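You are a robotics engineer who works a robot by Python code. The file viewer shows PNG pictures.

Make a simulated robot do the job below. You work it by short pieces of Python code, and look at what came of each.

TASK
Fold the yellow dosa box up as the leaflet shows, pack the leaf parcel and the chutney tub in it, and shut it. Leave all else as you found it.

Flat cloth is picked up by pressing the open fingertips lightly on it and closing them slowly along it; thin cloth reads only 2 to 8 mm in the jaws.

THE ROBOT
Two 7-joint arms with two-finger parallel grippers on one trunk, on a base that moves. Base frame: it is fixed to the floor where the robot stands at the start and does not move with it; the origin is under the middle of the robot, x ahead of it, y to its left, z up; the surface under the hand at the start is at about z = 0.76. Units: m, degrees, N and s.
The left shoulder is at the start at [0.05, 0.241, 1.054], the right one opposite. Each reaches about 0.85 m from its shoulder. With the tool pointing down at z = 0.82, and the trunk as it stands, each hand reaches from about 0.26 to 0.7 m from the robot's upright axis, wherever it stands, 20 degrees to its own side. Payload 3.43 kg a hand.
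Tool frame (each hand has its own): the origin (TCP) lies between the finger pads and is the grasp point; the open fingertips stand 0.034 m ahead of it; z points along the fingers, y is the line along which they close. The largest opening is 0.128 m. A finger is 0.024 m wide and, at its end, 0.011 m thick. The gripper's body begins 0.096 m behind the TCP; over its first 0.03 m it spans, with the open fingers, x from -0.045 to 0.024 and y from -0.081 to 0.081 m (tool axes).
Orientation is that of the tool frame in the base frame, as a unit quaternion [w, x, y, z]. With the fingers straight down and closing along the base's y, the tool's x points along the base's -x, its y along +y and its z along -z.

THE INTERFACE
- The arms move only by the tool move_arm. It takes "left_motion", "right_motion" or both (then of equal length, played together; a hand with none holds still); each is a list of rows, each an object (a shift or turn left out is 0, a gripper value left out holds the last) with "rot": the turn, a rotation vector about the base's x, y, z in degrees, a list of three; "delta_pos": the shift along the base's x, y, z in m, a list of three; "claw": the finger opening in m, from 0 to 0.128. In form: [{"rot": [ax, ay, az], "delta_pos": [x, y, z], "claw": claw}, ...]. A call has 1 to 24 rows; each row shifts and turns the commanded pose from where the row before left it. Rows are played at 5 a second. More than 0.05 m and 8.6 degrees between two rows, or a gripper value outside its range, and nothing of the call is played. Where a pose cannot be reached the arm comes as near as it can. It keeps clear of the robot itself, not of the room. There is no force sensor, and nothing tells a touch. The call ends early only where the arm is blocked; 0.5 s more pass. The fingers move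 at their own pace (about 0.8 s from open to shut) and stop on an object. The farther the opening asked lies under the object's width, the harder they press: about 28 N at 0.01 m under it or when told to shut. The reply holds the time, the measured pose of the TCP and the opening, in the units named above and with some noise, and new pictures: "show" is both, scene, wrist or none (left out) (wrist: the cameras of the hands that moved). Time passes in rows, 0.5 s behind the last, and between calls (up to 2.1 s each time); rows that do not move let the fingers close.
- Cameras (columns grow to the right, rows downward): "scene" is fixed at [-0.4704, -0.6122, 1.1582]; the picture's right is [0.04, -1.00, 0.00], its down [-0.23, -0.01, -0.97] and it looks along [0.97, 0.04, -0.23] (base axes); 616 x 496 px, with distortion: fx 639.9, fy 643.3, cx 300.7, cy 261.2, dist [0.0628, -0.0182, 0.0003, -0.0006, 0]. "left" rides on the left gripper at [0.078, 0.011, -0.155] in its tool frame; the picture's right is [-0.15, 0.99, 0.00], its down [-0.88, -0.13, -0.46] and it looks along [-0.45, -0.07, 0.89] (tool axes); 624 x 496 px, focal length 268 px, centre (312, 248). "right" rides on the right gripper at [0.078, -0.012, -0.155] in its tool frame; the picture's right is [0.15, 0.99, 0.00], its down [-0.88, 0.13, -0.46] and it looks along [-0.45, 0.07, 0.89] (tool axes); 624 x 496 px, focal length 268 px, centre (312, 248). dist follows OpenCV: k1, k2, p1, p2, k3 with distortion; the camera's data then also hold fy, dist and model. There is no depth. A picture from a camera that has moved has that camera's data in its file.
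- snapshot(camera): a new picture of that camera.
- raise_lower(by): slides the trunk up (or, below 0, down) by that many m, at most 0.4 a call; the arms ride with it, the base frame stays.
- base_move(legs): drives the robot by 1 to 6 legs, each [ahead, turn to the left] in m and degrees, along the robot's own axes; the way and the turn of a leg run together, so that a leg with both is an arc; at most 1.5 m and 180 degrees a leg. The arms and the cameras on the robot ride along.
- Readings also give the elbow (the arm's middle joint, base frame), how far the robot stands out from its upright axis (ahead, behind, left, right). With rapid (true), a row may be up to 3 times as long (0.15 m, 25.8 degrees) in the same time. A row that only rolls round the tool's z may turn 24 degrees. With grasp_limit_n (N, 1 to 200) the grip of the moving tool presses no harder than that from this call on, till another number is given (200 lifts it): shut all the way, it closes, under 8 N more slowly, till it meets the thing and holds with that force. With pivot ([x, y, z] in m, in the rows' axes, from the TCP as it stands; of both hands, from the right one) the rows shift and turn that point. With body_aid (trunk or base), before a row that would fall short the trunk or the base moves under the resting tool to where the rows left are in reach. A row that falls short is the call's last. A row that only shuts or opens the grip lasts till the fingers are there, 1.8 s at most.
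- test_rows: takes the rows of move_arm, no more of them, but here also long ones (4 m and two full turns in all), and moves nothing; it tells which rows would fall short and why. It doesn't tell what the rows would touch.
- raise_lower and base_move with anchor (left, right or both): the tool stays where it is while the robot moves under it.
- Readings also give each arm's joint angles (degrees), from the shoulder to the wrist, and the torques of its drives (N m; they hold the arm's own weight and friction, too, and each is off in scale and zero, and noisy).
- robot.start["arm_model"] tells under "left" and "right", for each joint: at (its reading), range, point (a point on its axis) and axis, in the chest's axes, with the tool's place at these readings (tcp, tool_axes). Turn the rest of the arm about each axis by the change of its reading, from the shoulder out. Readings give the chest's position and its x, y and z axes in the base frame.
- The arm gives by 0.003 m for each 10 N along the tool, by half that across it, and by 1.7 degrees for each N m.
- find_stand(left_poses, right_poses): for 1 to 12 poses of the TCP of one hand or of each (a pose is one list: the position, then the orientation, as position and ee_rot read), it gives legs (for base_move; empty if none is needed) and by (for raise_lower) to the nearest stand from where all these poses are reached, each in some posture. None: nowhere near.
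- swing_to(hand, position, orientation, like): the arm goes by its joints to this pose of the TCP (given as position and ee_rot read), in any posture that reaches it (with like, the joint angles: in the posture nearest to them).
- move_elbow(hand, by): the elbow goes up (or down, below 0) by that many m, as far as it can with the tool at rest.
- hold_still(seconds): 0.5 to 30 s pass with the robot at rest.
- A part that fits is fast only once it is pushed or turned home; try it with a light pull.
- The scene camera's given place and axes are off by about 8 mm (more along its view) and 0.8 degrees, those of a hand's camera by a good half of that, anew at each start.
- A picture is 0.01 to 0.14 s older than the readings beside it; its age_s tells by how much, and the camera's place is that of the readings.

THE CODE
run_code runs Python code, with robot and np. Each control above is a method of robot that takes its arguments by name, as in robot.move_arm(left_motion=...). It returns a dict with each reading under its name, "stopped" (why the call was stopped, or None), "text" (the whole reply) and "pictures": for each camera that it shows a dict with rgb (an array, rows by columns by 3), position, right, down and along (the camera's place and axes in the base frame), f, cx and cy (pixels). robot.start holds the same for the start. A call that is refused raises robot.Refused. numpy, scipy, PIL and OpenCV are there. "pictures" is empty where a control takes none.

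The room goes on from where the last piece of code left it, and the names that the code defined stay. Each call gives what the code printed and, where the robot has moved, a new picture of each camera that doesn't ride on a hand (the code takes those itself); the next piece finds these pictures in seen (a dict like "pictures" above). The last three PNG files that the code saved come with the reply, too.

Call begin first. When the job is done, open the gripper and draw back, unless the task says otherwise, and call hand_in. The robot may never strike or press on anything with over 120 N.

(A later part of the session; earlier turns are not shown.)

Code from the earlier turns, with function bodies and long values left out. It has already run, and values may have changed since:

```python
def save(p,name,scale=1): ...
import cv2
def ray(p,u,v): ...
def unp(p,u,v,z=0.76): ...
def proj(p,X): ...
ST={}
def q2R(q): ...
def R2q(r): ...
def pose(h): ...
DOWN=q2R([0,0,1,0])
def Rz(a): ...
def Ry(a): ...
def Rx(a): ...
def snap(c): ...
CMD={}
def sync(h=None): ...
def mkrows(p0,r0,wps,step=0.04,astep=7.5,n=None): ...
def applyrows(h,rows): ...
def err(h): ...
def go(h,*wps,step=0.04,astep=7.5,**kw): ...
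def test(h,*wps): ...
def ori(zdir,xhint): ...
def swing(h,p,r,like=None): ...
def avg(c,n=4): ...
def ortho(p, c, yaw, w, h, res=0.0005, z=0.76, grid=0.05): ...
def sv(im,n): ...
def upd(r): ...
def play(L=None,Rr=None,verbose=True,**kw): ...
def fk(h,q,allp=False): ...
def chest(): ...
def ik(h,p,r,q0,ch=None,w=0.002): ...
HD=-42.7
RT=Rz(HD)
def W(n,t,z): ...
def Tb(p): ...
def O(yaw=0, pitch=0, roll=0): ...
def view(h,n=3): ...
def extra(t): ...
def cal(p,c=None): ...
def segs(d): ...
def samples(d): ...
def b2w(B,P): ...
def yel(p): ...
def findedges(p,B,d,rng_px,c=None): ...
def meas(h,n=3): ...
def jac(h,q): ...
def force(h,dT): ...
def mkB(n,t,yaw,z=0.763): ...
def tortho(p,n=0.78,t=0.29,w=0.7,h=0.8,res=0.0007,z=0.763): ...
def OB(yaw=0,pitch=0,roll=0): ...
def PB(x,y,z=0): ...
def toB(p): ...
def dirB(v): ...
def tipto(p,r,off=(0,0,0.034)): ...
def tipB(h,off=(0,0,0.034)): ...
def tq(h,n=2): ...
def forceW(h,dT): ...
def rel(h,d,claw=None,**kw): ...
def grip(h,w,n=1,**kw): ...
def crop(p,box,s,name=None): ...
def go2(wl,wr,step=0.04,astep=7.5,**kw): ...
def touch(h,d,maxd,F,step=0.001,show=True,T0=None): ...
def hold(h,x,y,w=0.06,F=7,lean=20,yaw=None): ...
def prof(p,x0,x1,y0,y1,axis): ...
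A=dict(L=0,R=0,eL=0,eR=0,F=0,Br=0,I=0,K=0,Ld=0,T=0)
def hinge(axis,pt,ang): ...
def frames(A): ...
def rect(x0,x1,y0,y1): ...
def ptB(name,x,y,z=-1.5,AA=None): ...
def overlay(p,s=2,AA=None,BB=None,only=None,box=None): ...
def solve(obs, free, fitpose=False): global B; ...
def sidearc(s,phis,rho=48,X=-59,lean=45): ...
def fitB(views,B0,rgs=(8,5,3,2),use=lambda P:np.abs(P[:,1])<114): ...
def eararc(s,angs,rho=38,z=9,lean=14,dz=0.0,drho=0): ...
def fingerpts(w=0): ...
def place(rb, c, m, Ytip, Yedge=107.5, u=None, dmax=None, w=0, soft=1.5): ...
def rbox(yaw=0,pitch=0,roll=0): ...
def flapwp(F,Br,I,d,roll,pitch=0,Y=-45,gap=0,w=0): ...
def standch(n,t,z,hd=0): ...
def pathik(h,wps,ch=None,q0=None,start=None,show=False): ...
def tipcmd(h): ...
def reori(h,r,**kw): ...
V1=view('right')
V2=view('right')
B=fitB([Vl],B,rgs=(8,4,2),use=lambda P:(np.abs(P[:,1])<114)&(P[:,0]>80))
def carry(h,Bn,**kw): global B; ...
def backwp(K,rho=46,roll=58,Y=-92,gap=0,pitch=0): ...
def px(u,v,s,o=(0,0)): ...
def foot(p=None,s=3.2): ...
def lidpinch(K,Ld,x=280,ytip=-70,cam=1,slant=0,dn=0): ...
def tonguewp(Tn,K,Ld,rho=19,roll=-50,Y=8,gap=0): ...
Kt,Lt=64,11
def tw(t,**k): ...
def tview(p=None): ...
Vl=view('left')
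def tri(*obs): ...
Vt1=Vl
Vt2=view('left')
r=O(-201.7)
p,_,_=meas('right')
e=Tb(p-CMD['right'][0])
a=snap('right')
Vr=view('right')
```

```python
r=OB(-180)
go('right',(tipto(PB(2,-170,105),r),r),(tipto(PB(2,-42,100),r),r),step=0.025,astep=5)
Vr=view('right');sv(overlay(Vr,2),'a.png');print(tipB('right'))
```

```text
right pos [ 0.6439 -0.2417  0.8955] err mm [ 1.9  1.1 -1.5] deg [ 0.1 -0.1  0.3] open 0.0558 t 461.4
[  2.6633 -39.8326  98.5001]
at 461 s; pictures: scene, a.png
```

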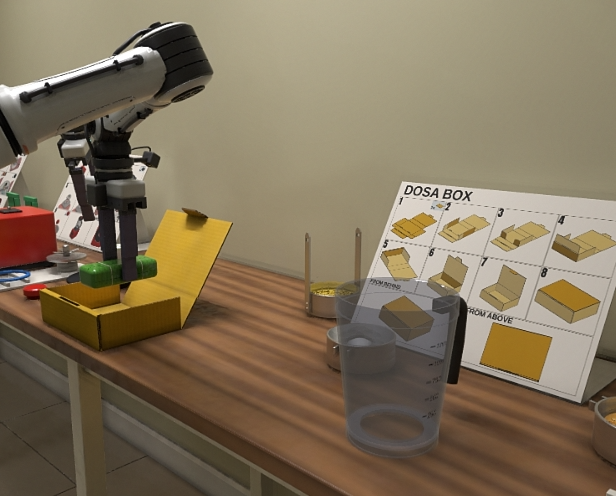

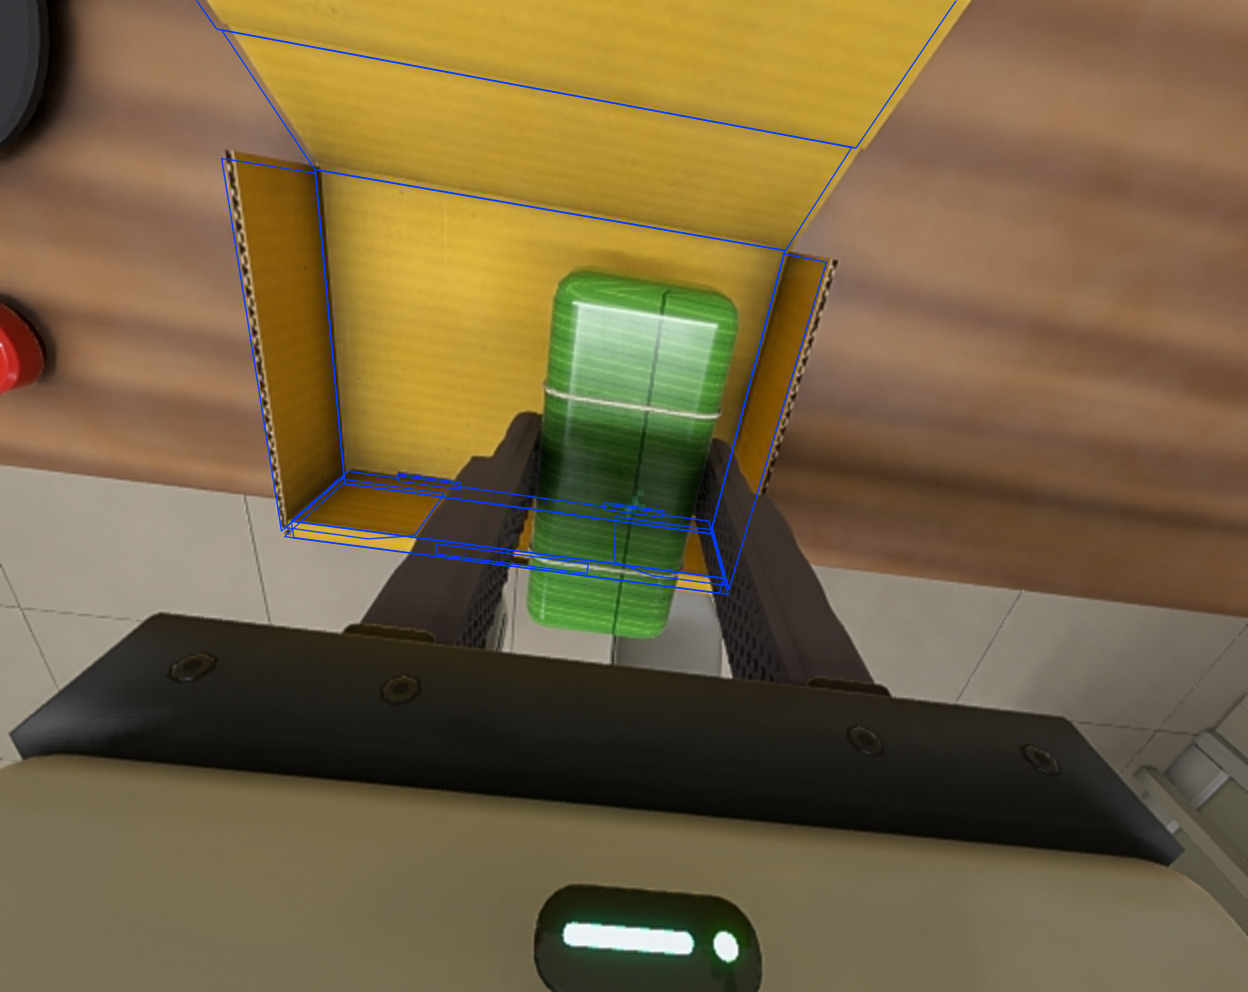

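```python
go('right',(tipto(PB(2,-44,12),r),r),step=0.012);print(tipB('right'))
go('right',(tipto(PB(2,-44,6.5),r),r),step=0.003);print(tipB('right'))
grip('right',0.072)
go('right',(tipto(PB(0,-44,130),r),r),step=0.02)
Vr=view('right');sv(overlay(Vr,2,only=['floor','Br']),'a.png')
tub=tri((Vt1,*px(481,186,2)),(Vt2,*px(455,379,2)))
lf=tri((Vt1,*px(428,218,2)),(Vt2,*px(447,417,2)))
sv(np.hstack([tortho(v,0.88,0.76,0.4,0.4,0.0005,z=tub[2]) for v in(Vt1,Vt2)]),'b.png')
```

```text
right pos [ 0.64   -0.244   0.8083] err mm [-0.6  0.2 -0.7] deg [ 0.1 -0.1  0.3] open 0.0558 t 463.3
[  1.4277 -44.1884  11.3001]
right pos [ 0.6402 -0.2454  0.8043] err mm [-0.4 -1.2  0.8] deg [ 0.  -0.3  0.3] open 0.0558 t 464.0
[  2.6016 -45.0382   7.3003]
right pos [ 0.6403 -0.2454  0.8043] err mm [-0.3 -1.2  0.8] deg [ 0.1 -0.1  0.3] open 0.0717 t 464.8
right pos [ 0.637  -0.2413  0.9277] err mm [-2.2  1.5  0.7] deg [ 0.1 -0.3  0.3] open 0.0717 t 466.7
tri [0.927  0.7777 0.7969] [array([0.2, 0.7]), array([-0.5, -0.4])]
tri [0.9294 0.83   0.7641] [array([0.6, 1.5]), array([-1.1, -0.9])]
at 467 s; pictures: scene, a.png, b.png
```

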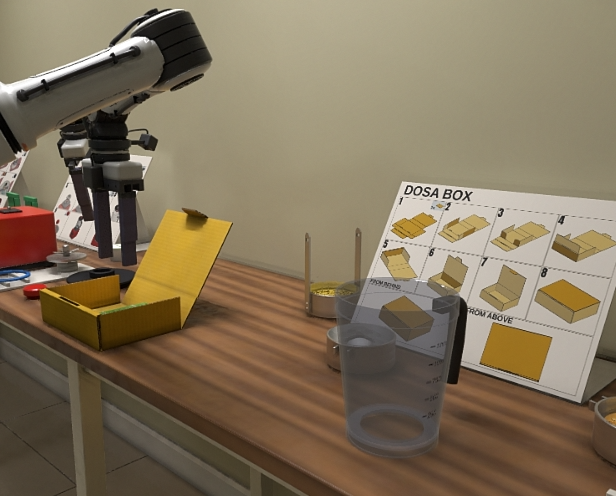

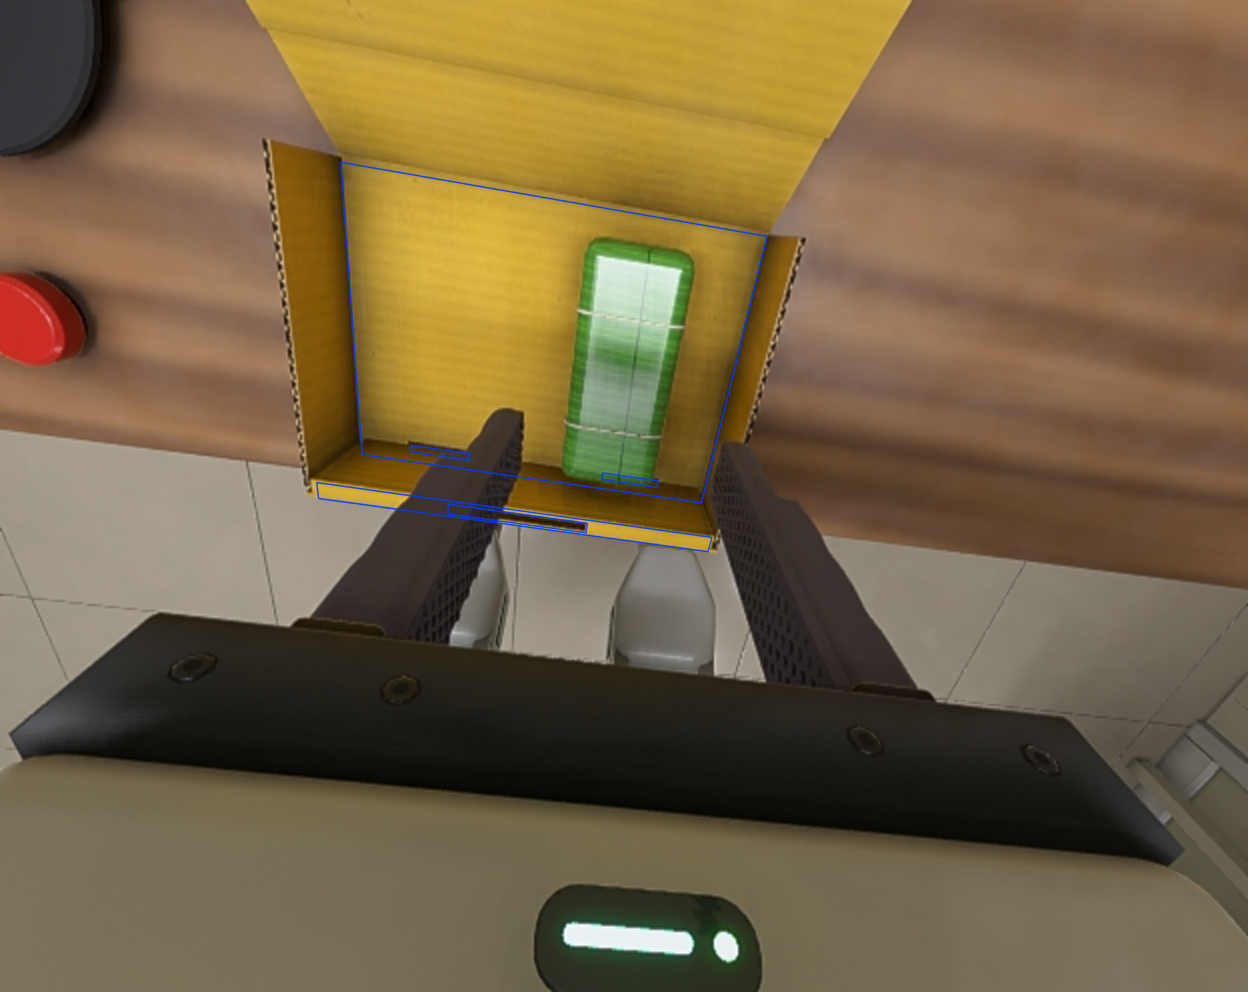

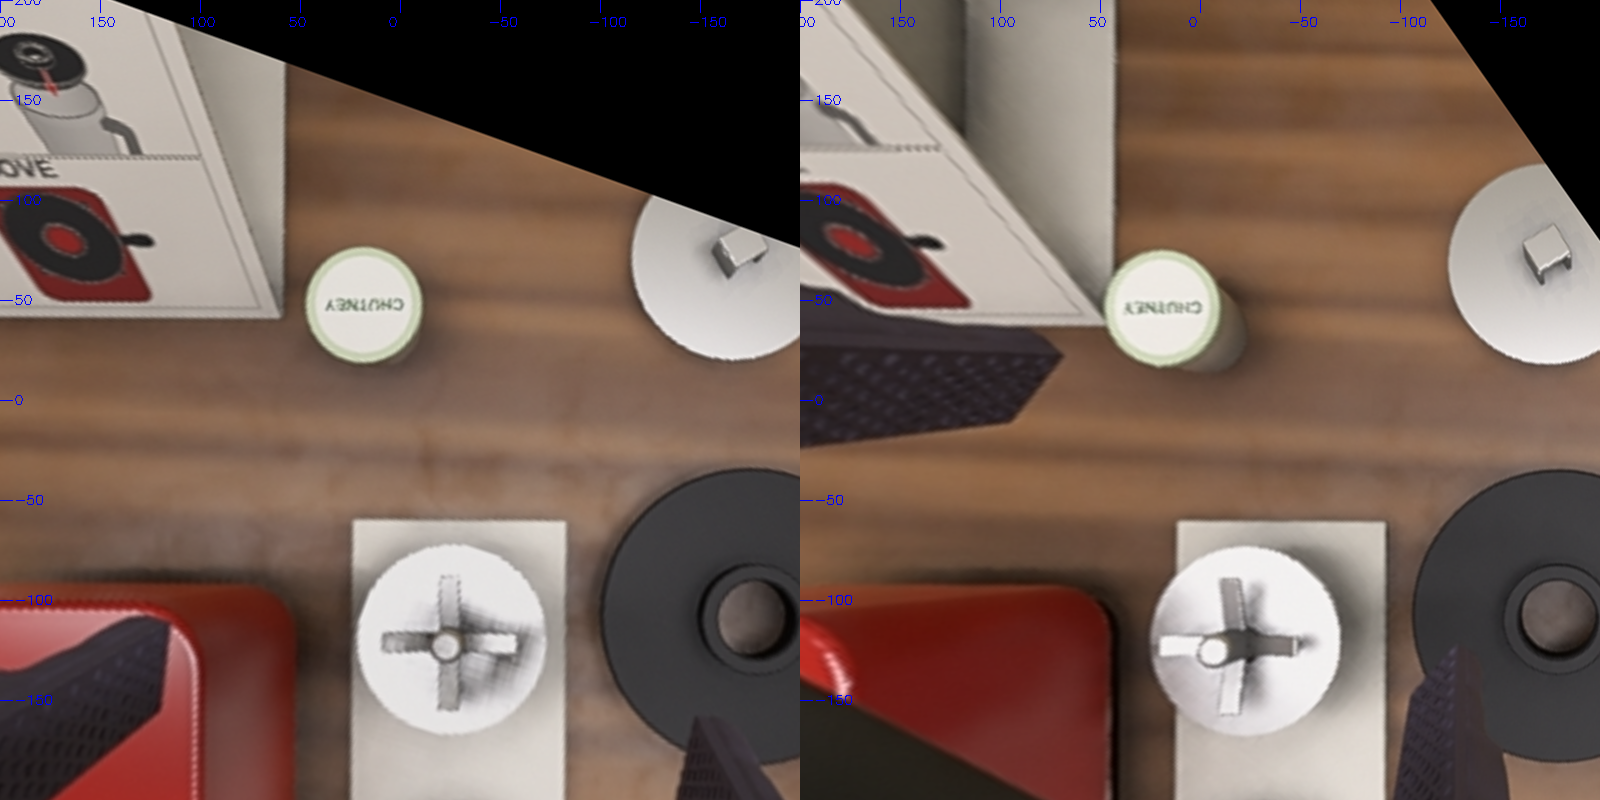

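```python
go('right',(W(0.60,0.05,0.98),O(-170,0,10)))
def lean(az,ln): return RT*Rz(az)*Ry(-ln)*Rz(180)*DOWN
r=lean(45,32);ax=r.apply([0,0,1.])
rim=np.array([tub[0],tub[1],0.794]);tipg=rim+ax*0.025
pre=(tipto(tipg-ax*0.07,r),r,0.078);gr=(tipto(tipg,r),r)
print(Tb(tipg),test('left',(pre[0]+[0,0,0.04],r),pre,gr))
go('left',(pre[0]+[0,0,0.04],r,0.078),pre,step=0.025)
Vt3=view('left');im=cv2.resize(Vt3['rgb'],None,fx=2,fy=2,interpolation=cv2.INTER_CUBIC)
th=np.linspace(0,2*np.pi,40);P=proj(cal(Vt3),tub+0.029*np.c_[np.cos(th),np.sin(th),0*th])*2+.5
cv2.polylines(im,[P.astype(np.int32)],True,(255,0,0));sv(im,'a.png');print(ST['left_joint angles'],Tb(ST['left_elbow']))
```

```text
right pos [ 0.4772 -0.3699  0.9832] err mm [2.3 0.3 3.2] deg [ 0.  -0.2  0.4] open 0.0717 t 468.5
[0.9364 0.787  0.7728] every row is in reach
left pos [ 1.1655 -0.0595  0.86  ] err mm [-1.3 -0.7 -1. ] deg [ 0.1 -0.   0.1] open 0.078 t 471.7
[79.5, 46.3, -79.6, 65.9, -127.3, 76.2, 67.8] [0.5192 0.7391 1.065 ]
at 472 s; pictures: scene, a.png
```

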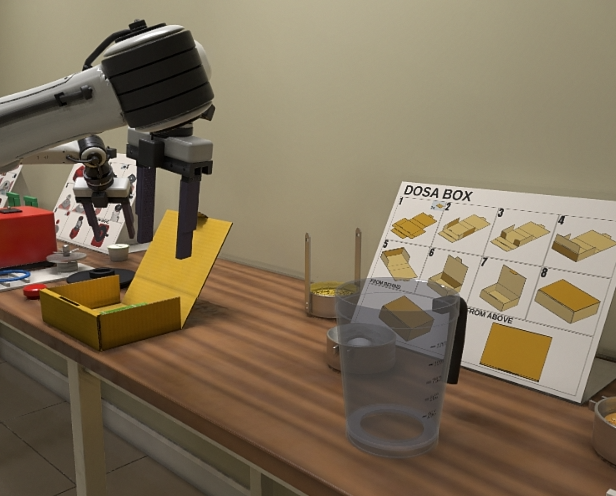

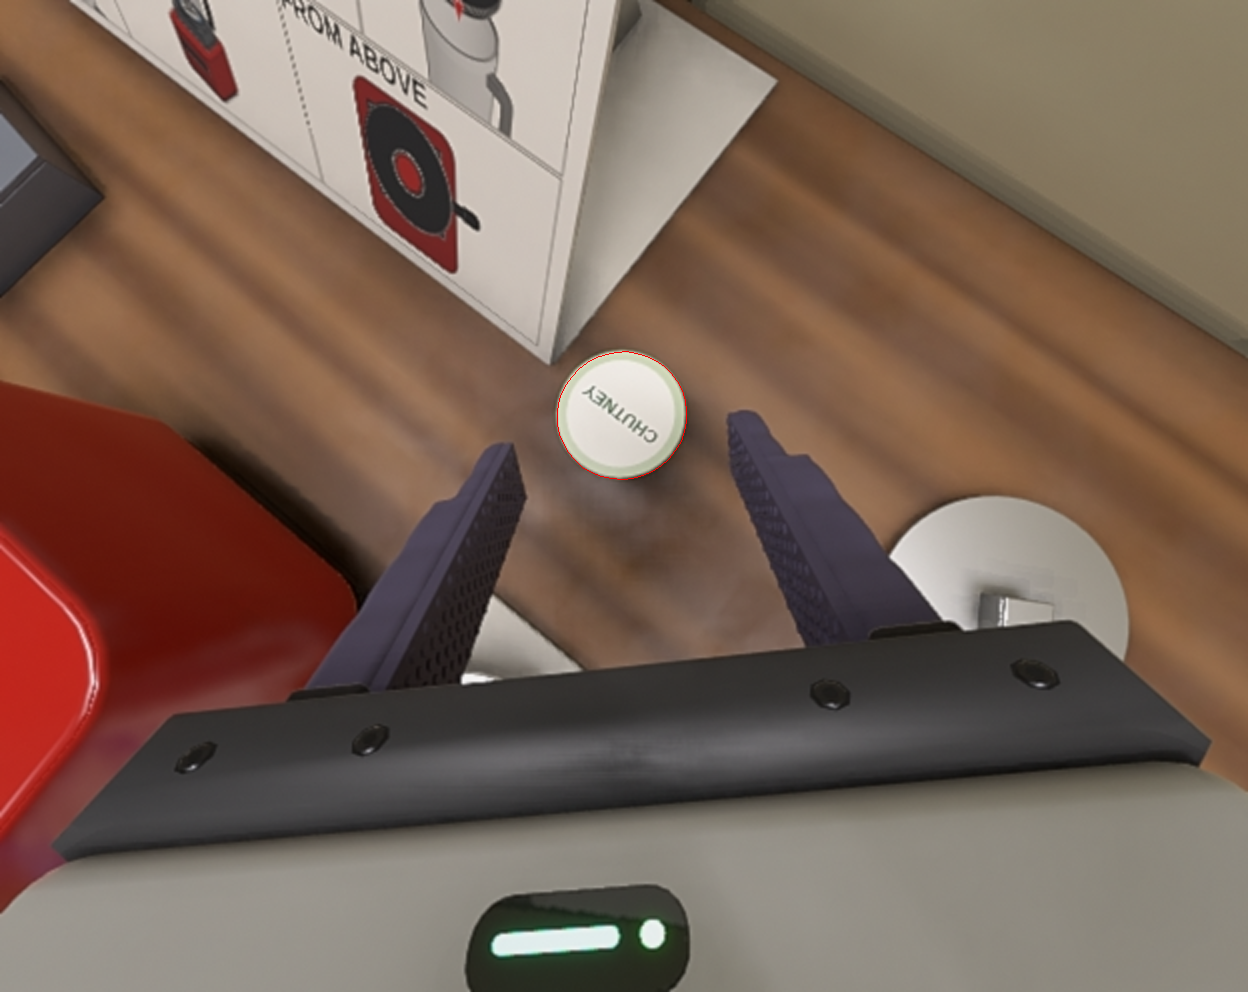

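```python
go('left',gr,step=0.012)
a=snap('left')
grip('left',0.04,grasp_limit_n=8)
b=snap('left')
go('left',(CMD['left'][0]+W(-0.008,-0.008,0.04),None),step=0.01)
go('left',(CMD['left'][0]+W(-0.04,-0.04,0.09),None),step=0.02)
c=snap('left');sv(np.hstack([a['rgb'],b['rgb'],c['rgb']]),'a.png')
```

```text
left pos [ 1.2025 -0.0568  0.8   ] err mm [-1.4  0.5 -1.6] deg [ 0.1  0.1 -0. ] open 0.078 t 473.2
left pos [ 1.2042 -0.0559  0.8006] err mm [ 0.3  1.4 -1. ] deg [ 0.1 -0.  -0.1] open 0.0558 t 475.2
left pos [ 1.1915 -0.0578  0.8412] err mm [-1.1 -0.  -0.4] deg [ 0.1 -0.  -0.1] open 0.0558 t 476.7
left pos [ 1.1341 -0.0593  0.9319] err mm [-2.   0.8  0.3] deg [ 0.1 -0.  -0.1] open 0.0558 t 478.4
at 478 s; pictures: scene, a.png
```

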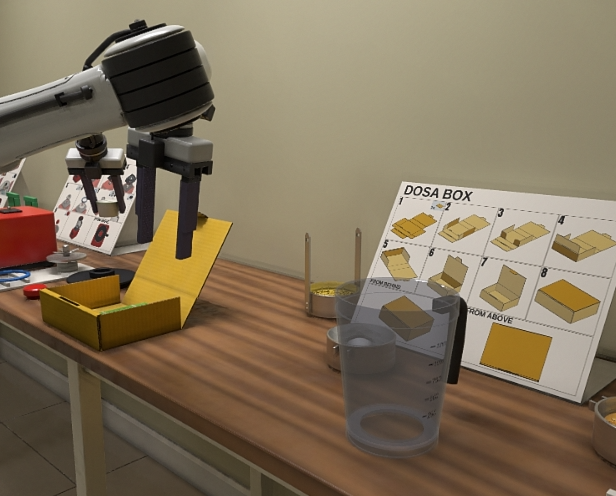

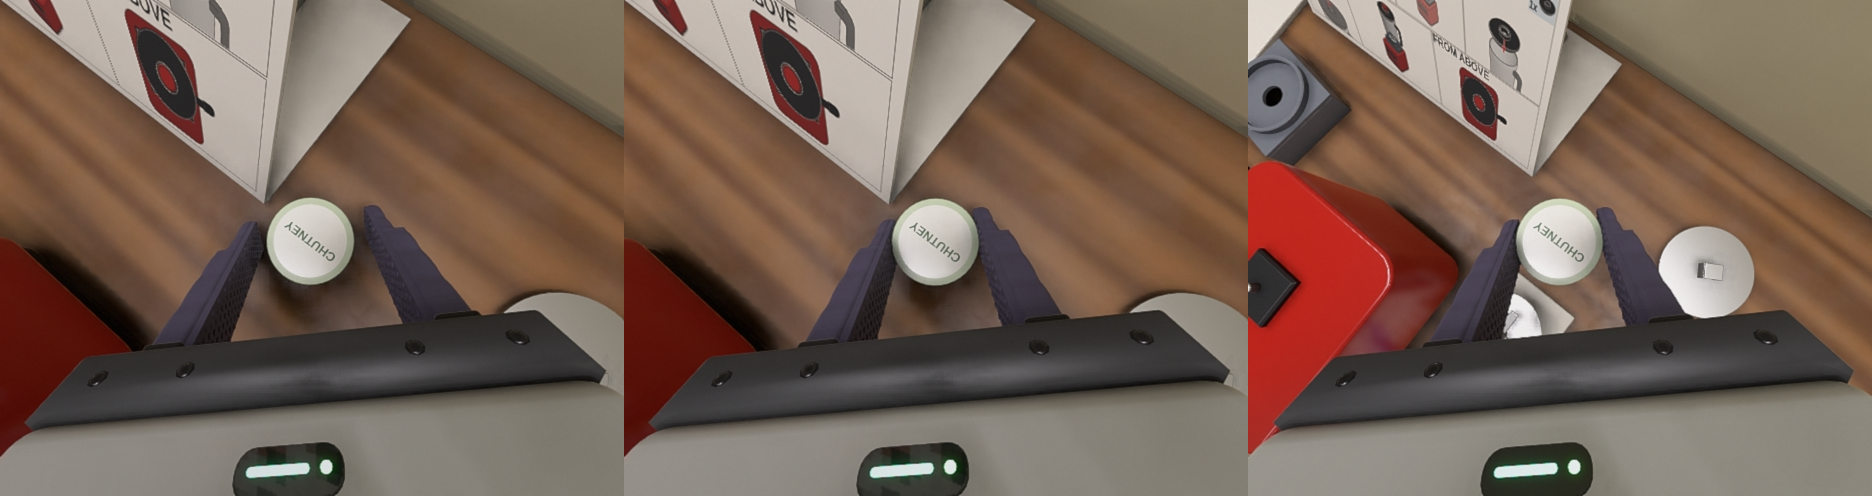

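```python
def tubwp(p,az,ln=32): r=lean(az,ln);return (tipto(np.array(p)+r.apply([0,0,0.025]),r),r)
az=B[2]-HD-8
wp=[tubwp(W(0.72,0.57,0.93),15),tubwp(PB(12,44,140),az),tubwp(PB(12,42,45),az)]
print(test('left',*wp))
go('left',*wp[:2],step=0.025,astep=4)
go('left',wp[2],step=0.012);a=view('left');print(tipB('left',(0,0,0.009)))
sv(overlay(a,2,only=['floor','L']),'a.png')
```

```text
every row is in reach
left pos [ 0.705  -0.1848  0.9097] err mm [-0.6 -1.1 -0.9] deg [-0.1  0.1  0.3] open 0.0558 t 482.6
left pos [ 0.7026 -0.1878  0.8154] err mm [-1.7 -2.7 -0.2] deg [-0.1  0.2  0.2] open 0.0558 t 484.6
[12.6289 38.9185 44.7624]
at 485 s; pictures: scene, a.png
```

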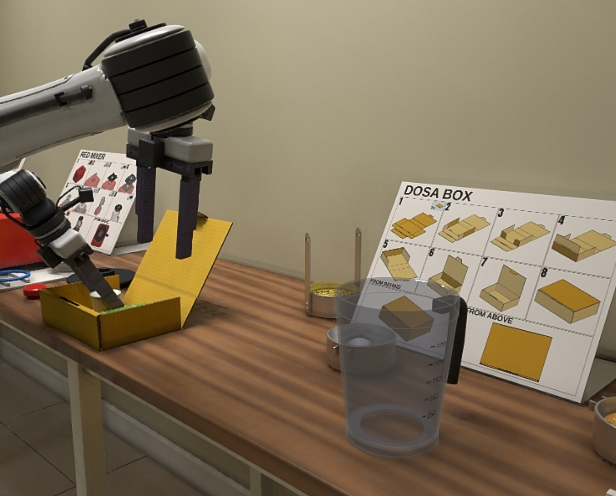

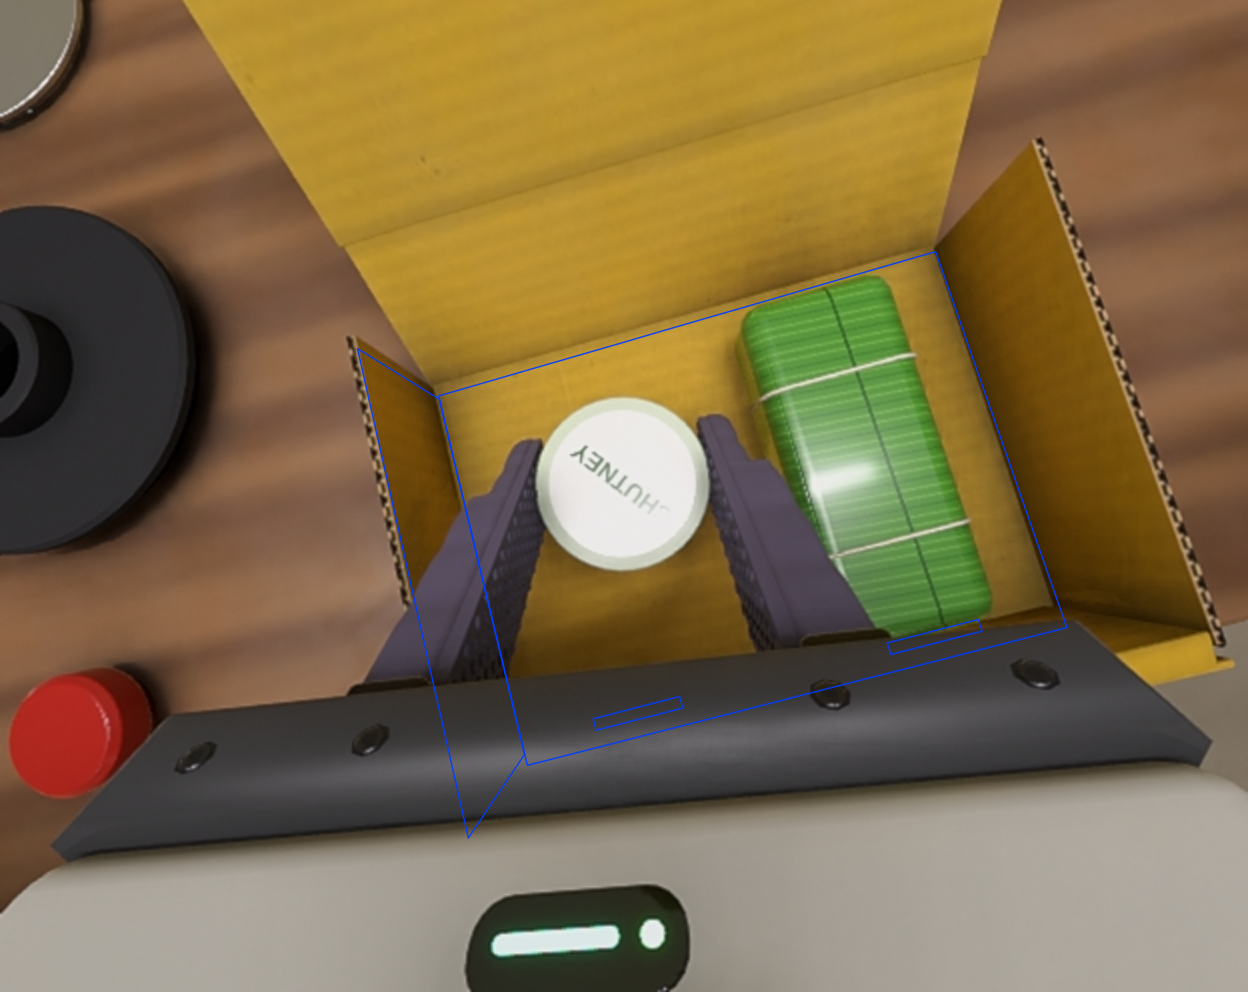

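```python
go('left',tubwp(PB(12,45,33),az),step=0.003);print(tipB('left',(0,0,0.009)))
grip('left',0.07)
rel('left',[-10,0,40],step=0.01);rel('left',[-10,0,80],step=0.02)
go('left',(tipto(PB(-20,60,190),OB(130,0,-15)),OB(130,0,-15),0.128),grasp_limit_n=200)
Vl=view('left');save(Vl,'a.png',2)
```

```text
left pos [ 0.7042 -0.1839  0.8042] err mm [-2.1 -0.9  0.6] deg [-0.   0.2  0.1] open 0.0558 t 486.0
[11.0933 42.8411 33.5613]
left pos [ 0.7054 -0.1844  0.8007] err mm [-0.9 -1.4 -2.9] deg [0.3 0.2 0.2] open 0.07 t 486.8
left pos [ 0.6976 -0.1765  0.8434] err mm [-1.5 -0.4 -0.2] deg [0.3 0.1 0. ] open 0.07 t 488.2
left pos [ 0.6922 -0.1706  0.9218] err mm [ 0.4 -1.4 -1.8] deg [0.3 0.1 0. ] open 0.07 t 489.6
left pos [ 0.7011 -0.1506  0.9848] err mm [-1.4 -3.2 -1. ] deg [ 0.  -0.2 -0.2] open 0.1279 t 491.5
at 491 s; pictures: scene, a.png
```

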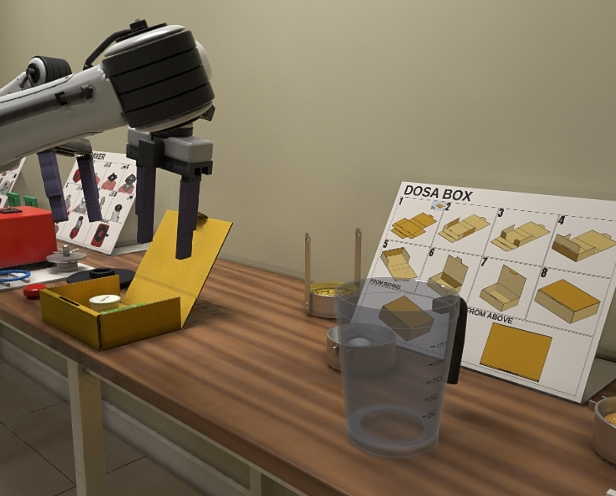

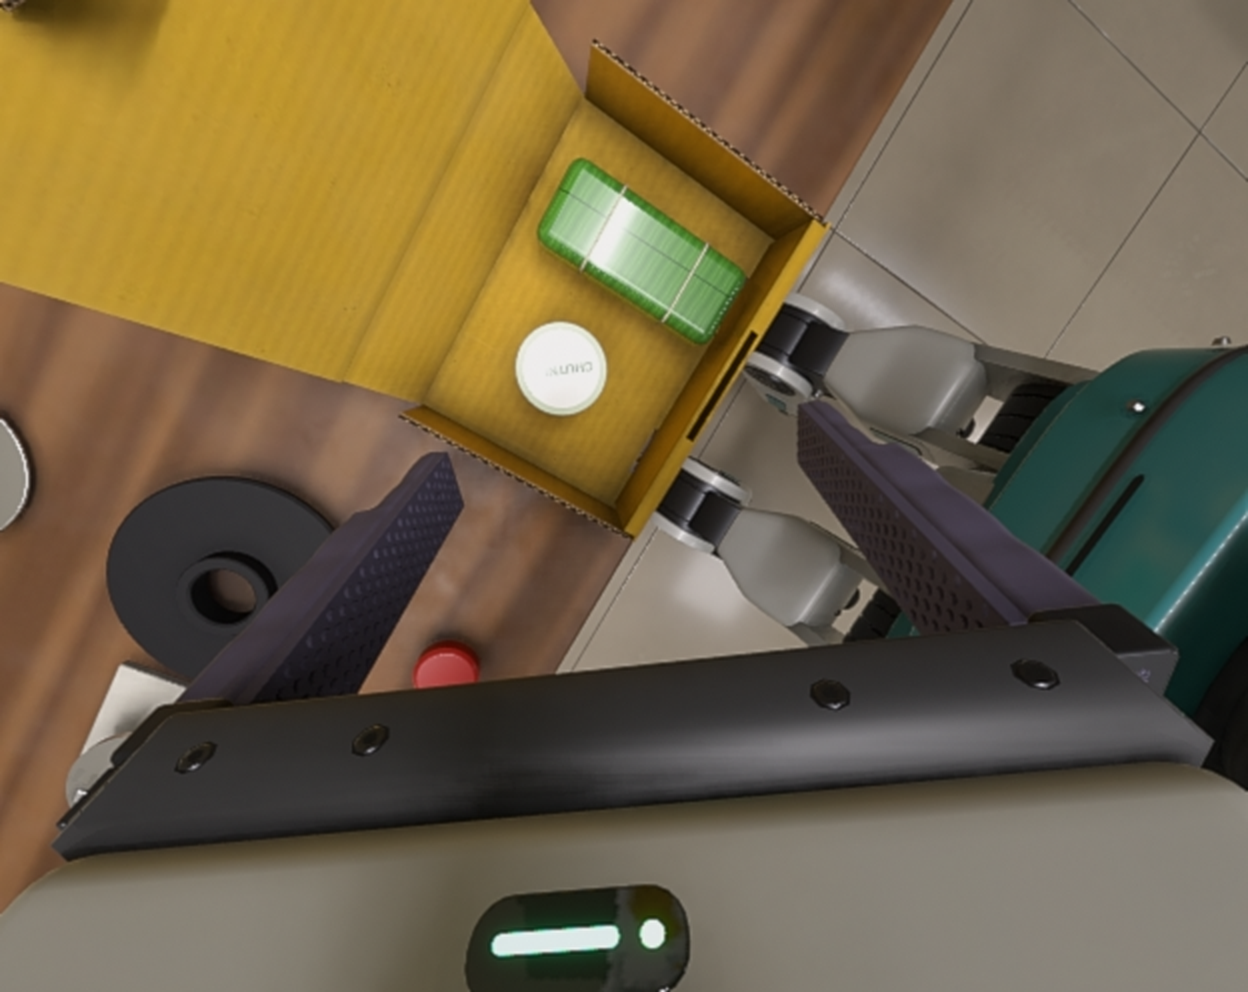

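```python
seq=[(55,2),(50,25),(44,50),(38,75),(31,98),(24,119),(45,104),(65,92),(80,83),(88,80),(89,85)]
for cam in(1,-1):
  for sl in(0,12):
    wps=[lidpinch(55,2,x=283,ytip=-140,cam=cam,slant=sl)]+[lidpinch(k,l,x=283,ytip=-82,cam=cam,slant=sl) for k,l in seq]
    q0=np.array([67,36,-80,43,-8,83,-70 if cam==1 else 110.])
    print(cam,sl,pathik('right',wps,q0=q0,show=(sl==12)))
r=OB(90,0,-55);print(pathik('left',[CMD['left'],(tipto(PB(-110,-10,25),r),r)],show=True))
```

```text
1 0 (np.float64(0.0), array([ 58.,  58.,  67.,  35., 106.,  34.,   0.]), np.float64(47.0))
[ 59.  41. -74.  54.  -0.  75. -78.] 0.0 [ 0.26 -0.43 -0.12]
[ 58.  38. -74.  59.  -0.  67. -79.] 0.0 [ 0.27 -0.42 -0.13]
[ 55.  42. -70.  67.  -3.  67. -95.] 0.0 [ 0.25 -0.43 -0.13]
[  50.   45.  -66.   74.   -6.   68. -113.] 0.0 [ 0.23 -0.45 -0.14]
[  45.   47.  -63.   79.  -10.   69. -131.] 0.0 [ 0.22 -0.45 -0.15]
[  41.   47.  -60.   80.  -15.   71. -148.] 0.0 [ 0.2  -0.46 -0.16]
[  37.   46.  -59.   80.  -19.   73. -163.] 0.0 [ 0.2  -0.45 -0.17]
[  35.   50.  -58.   86.  -20.   71. -167.] 0.0 [ 0.18 -0.47 -0.17]
[  28.   51.  -50.   92.  -26.   70. -172.] 0.0 [ 0.16 -0.47 -0.18]
[  17.   48.  -37.   96.  -36.   72. -172.] 0.0 [ 0.13 -0.46 -0.2 ]
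[   9.   42.  -26.   97.  -45.   77. -172.] 0.0 [ 0.11 -0.44 -0.23]
[   4.   32.  -14.   96.  -57.   86. -172.] 0.0 [ 0.09 -0.4  -0.26]
1 12 (np.float64(0.0), array([ 70.,  55.,  73.,  47., 107.,  29.,   0.]), np.float64(54.0))
-1 0 (np.float64(0.0), array([ 82.,  59.,  67.,  35., 143.,  34.,  63.]), np.float64(47.0))
[ 59.  41. -74.  54.  -0.  75. 102.] 0.0 [ 0.26 -0.43 -0.12]
[ 58.  38. -74.  59.  -0.  67. 101.] 0.0 [ 0.27 -0.42 -0.13]
[ 55.  42. -70.  67.  -3.  67.  85.] 0.0 [ 0.25 -0.43 -0.13]
[ 50.  45. -66.  74.  -6.  68.  67.] 0.0 [ 0.23 -0.45 -0.14]
[ 45.  47. -63.  79. -10.  69.  49.] 0.0 [ 0.22 -0.45 -0.15]
[ 41.  47. -60.  80. -15.  71.  32.] 0.0 [ 0.2  -0.46 -0.16]
[ 37.  46. -59.  80. -19.  73.  17.] 0.0 [ 0.2  -0.45 -0.17]
[ 35.  49. -58.  86. -20.  71.  13.] 0.0 [ 0.18 -0.47 -0.17]
[ 32.  53. -56.  92. -22.  69.   5.] 0.0 [ 0.16 -0.48 -0.17]
[ 28.  54. -55.  96. -24.  67.  -1.] 0.0 [ 0.15 -0.48 -0.17]
[ 26.  55. -55.  97. -25.  67.  -7.] 0.0 [ 0.14 -0.49 -0.17]
[ 25.  54. -54.  96. -27.  67. -13.] 0.0 [ 0.14 -0.48 -0.17]
-1 12 (np.float64(0.0), array([ 91.,  61.,  73.,  47., 137.,  40.,  70.]), np.float64(54.0))
[ 89.  38. -67. 117. -78.  95.  30.] 0.0 [0.31 0.42 0.  ]
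[ 45.  61. -79. 132. -95.  34. -37.] 0.0 [ 0.17  0.5  -0.12]
(np.float64(0.0), array([ 81.,  61.,  68.,  12.,  69.,  20., 135.]), np.float64(117.0))
at 491 s; pictures: none, as the robot has not moved
```

```python
XP,YP=283,-82
pre=lidpinch(55,2,x=XP,ytip=-145,cam=-1)
hi=pre[0]+dirB([-0.03,0,0.06])
def hor(a): return Rz(B[2])*ori([0,1,0],[np.cos(np.radians(a)),0,np.sin(np.radians(a))])
wp=[(hi+dirB([-0.03,-0.02,0]),OB(180,0,60),0.04),(hi,hor(-20)),(hi,hor(-70)),(hi,hor(-123)),pre]
print(test('right',*wp));go('right',*wp)
print(ST['right_joint angles'],Tb(ST['right_elbow']))
go('left',(tipto(PB(20,90,225),OB(90,0,-20)),OB(90,0,-20),0.128))
Vl=view('left');Vr=view('right')
sv(overlay(Vl,2),'a.png');sv(overlay(Vr,2),'b.png')
```

```text
every row is in reach
right pos [ 0.6858 -0.4727  0.9327] err mm [0.8 0.3 1.4] deg [-0.2 -0.1  0.2] open 0.04 t 498.2
[77.8, 37.2, -107.0, 44.4, 13.8, 83.4, 98.7] [ 0.5459 -0.1295  1.0498]
left pos [ 0.7542 -0.1513  1.0195] err mm [ 0.  -0.1 -0.4] deg [-0.  -0.1  0.1] open 0.1279 t 499.7
at 500 s; pictures: scene, a.png, b.png
```

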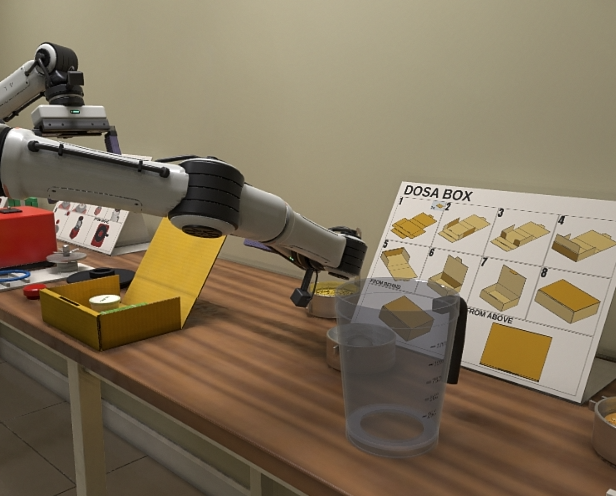

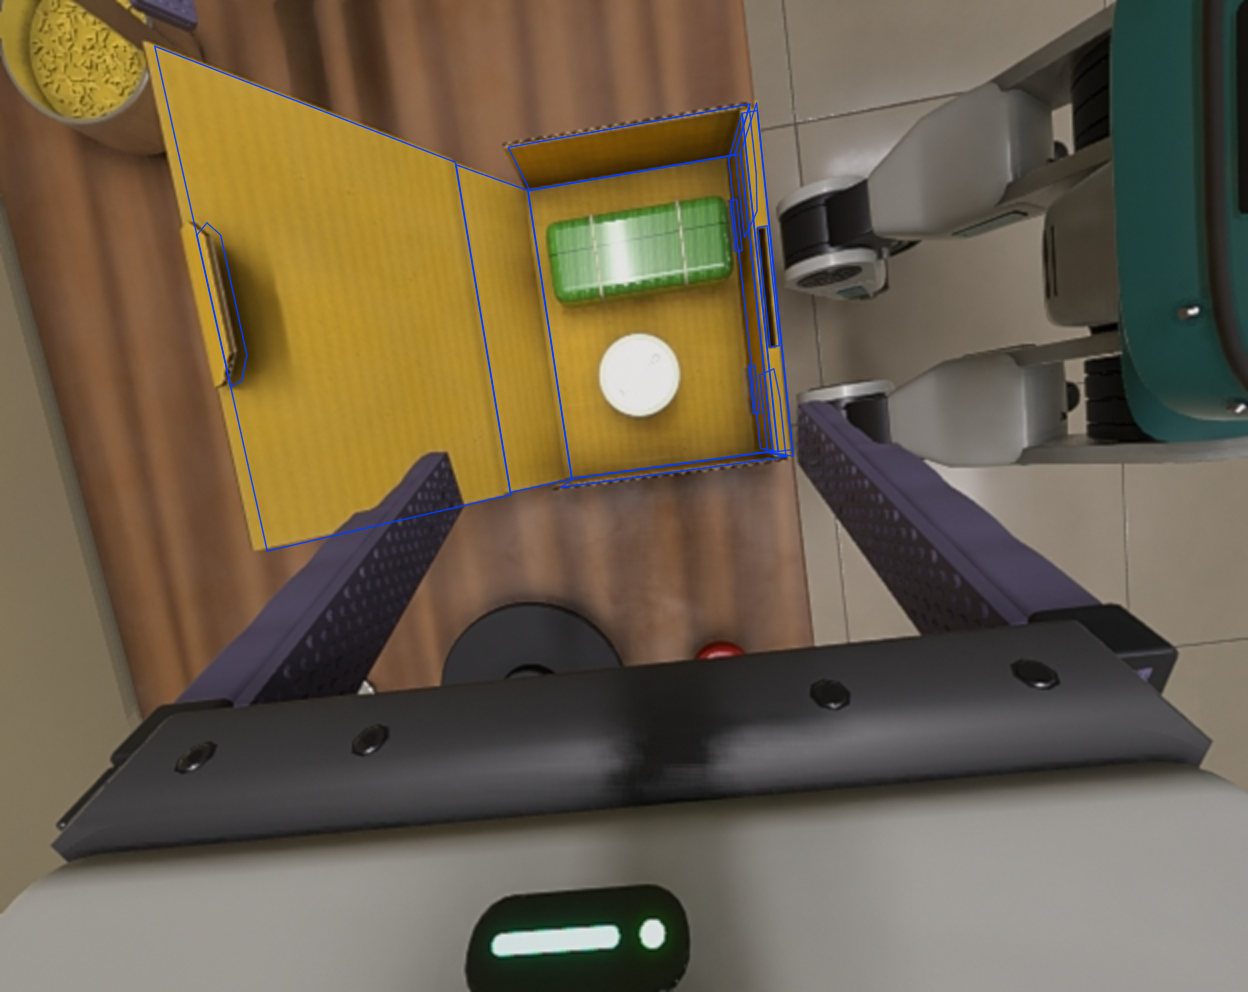

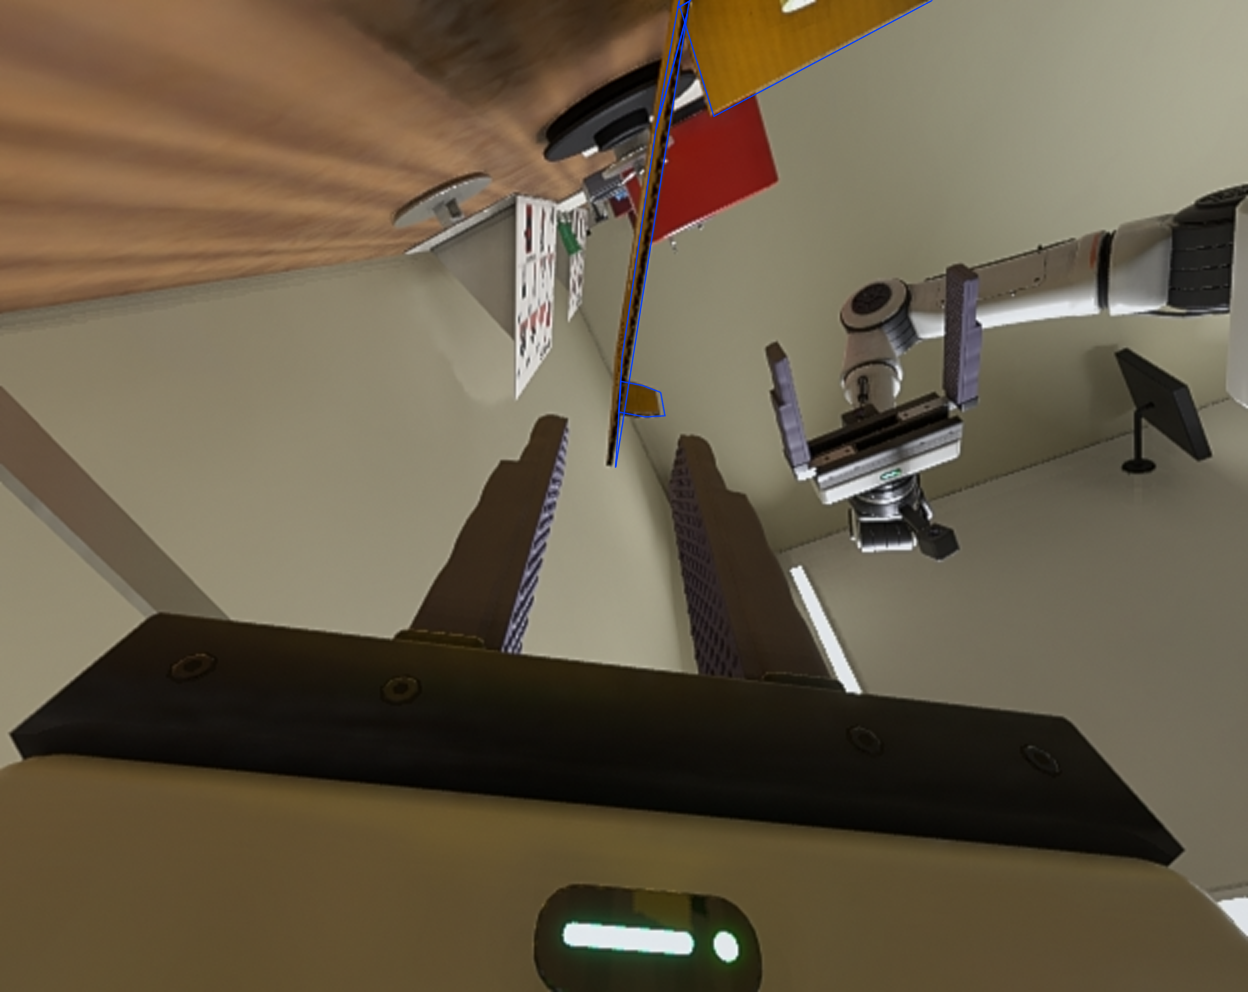

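```python
A.update(K=54.5,Ld=1.7,T=87)
go('right',lidpinch(A['K'],A['Ld'],x=XP,ytip=YP-2,cam=-1),step=0.012)
grip('right',0.008);grip('right',0.0);print(tipB('right'),ptB('Ld',XP,YP))
rb=OB(90,0,-55)
wp=[(tipto(PB(-110,60,170),OB(90,0,-30)),OB(90,0,-30),0),(tipto(PB(-118,20,70),rb),rb),(tipto(PB(-116,-5,25),rb),rb)]
print(test('left',*wp));go('left',*wp,step=0.025)
print(tipB('left'),ST['left_joint angles'])
Vl=view('left');Vr=view('right')
sv(overlay(Vl,2),'a.png');sv(overlay(Vr,2),'b.png')
```

```text
right pos [ 0.7291 -0.4309  0.9294] err mm [ 0.5 -0.6 -0.5] deg [-0.4 -0.1 -0.1] open 0.04 t 501.3
right pos [ 0.7291 -0.4308  0.9294] err mm [ 0.5 -0.5 -0.5] deg [-0.4 -0.1 -0.1] open 0.0076 t 503.1
right pos [ 0.7291 -0.4309  0.9294] err mm [ 0.5 -0.6 -0.5] deg [-0.4 -0.1 -0.1] open 0.0019 t 503.8
[194.929  -84.0639 166.2712] [194.0561 -82.     166.9345]
every row is in reach
left pos [ 0.5991 -0.1154  0.8069] err mm [-2.3 -1.  -0.6] deg [-0.  0. -0.] open 0.0 t 507.1
[-116.9657   -7.2873   24.4145] [36.1, 60.7, -70.7, 132.2, -96.4, 36.5, -39.2]
at 507 s; pictures: scene, a.png, b.png
```

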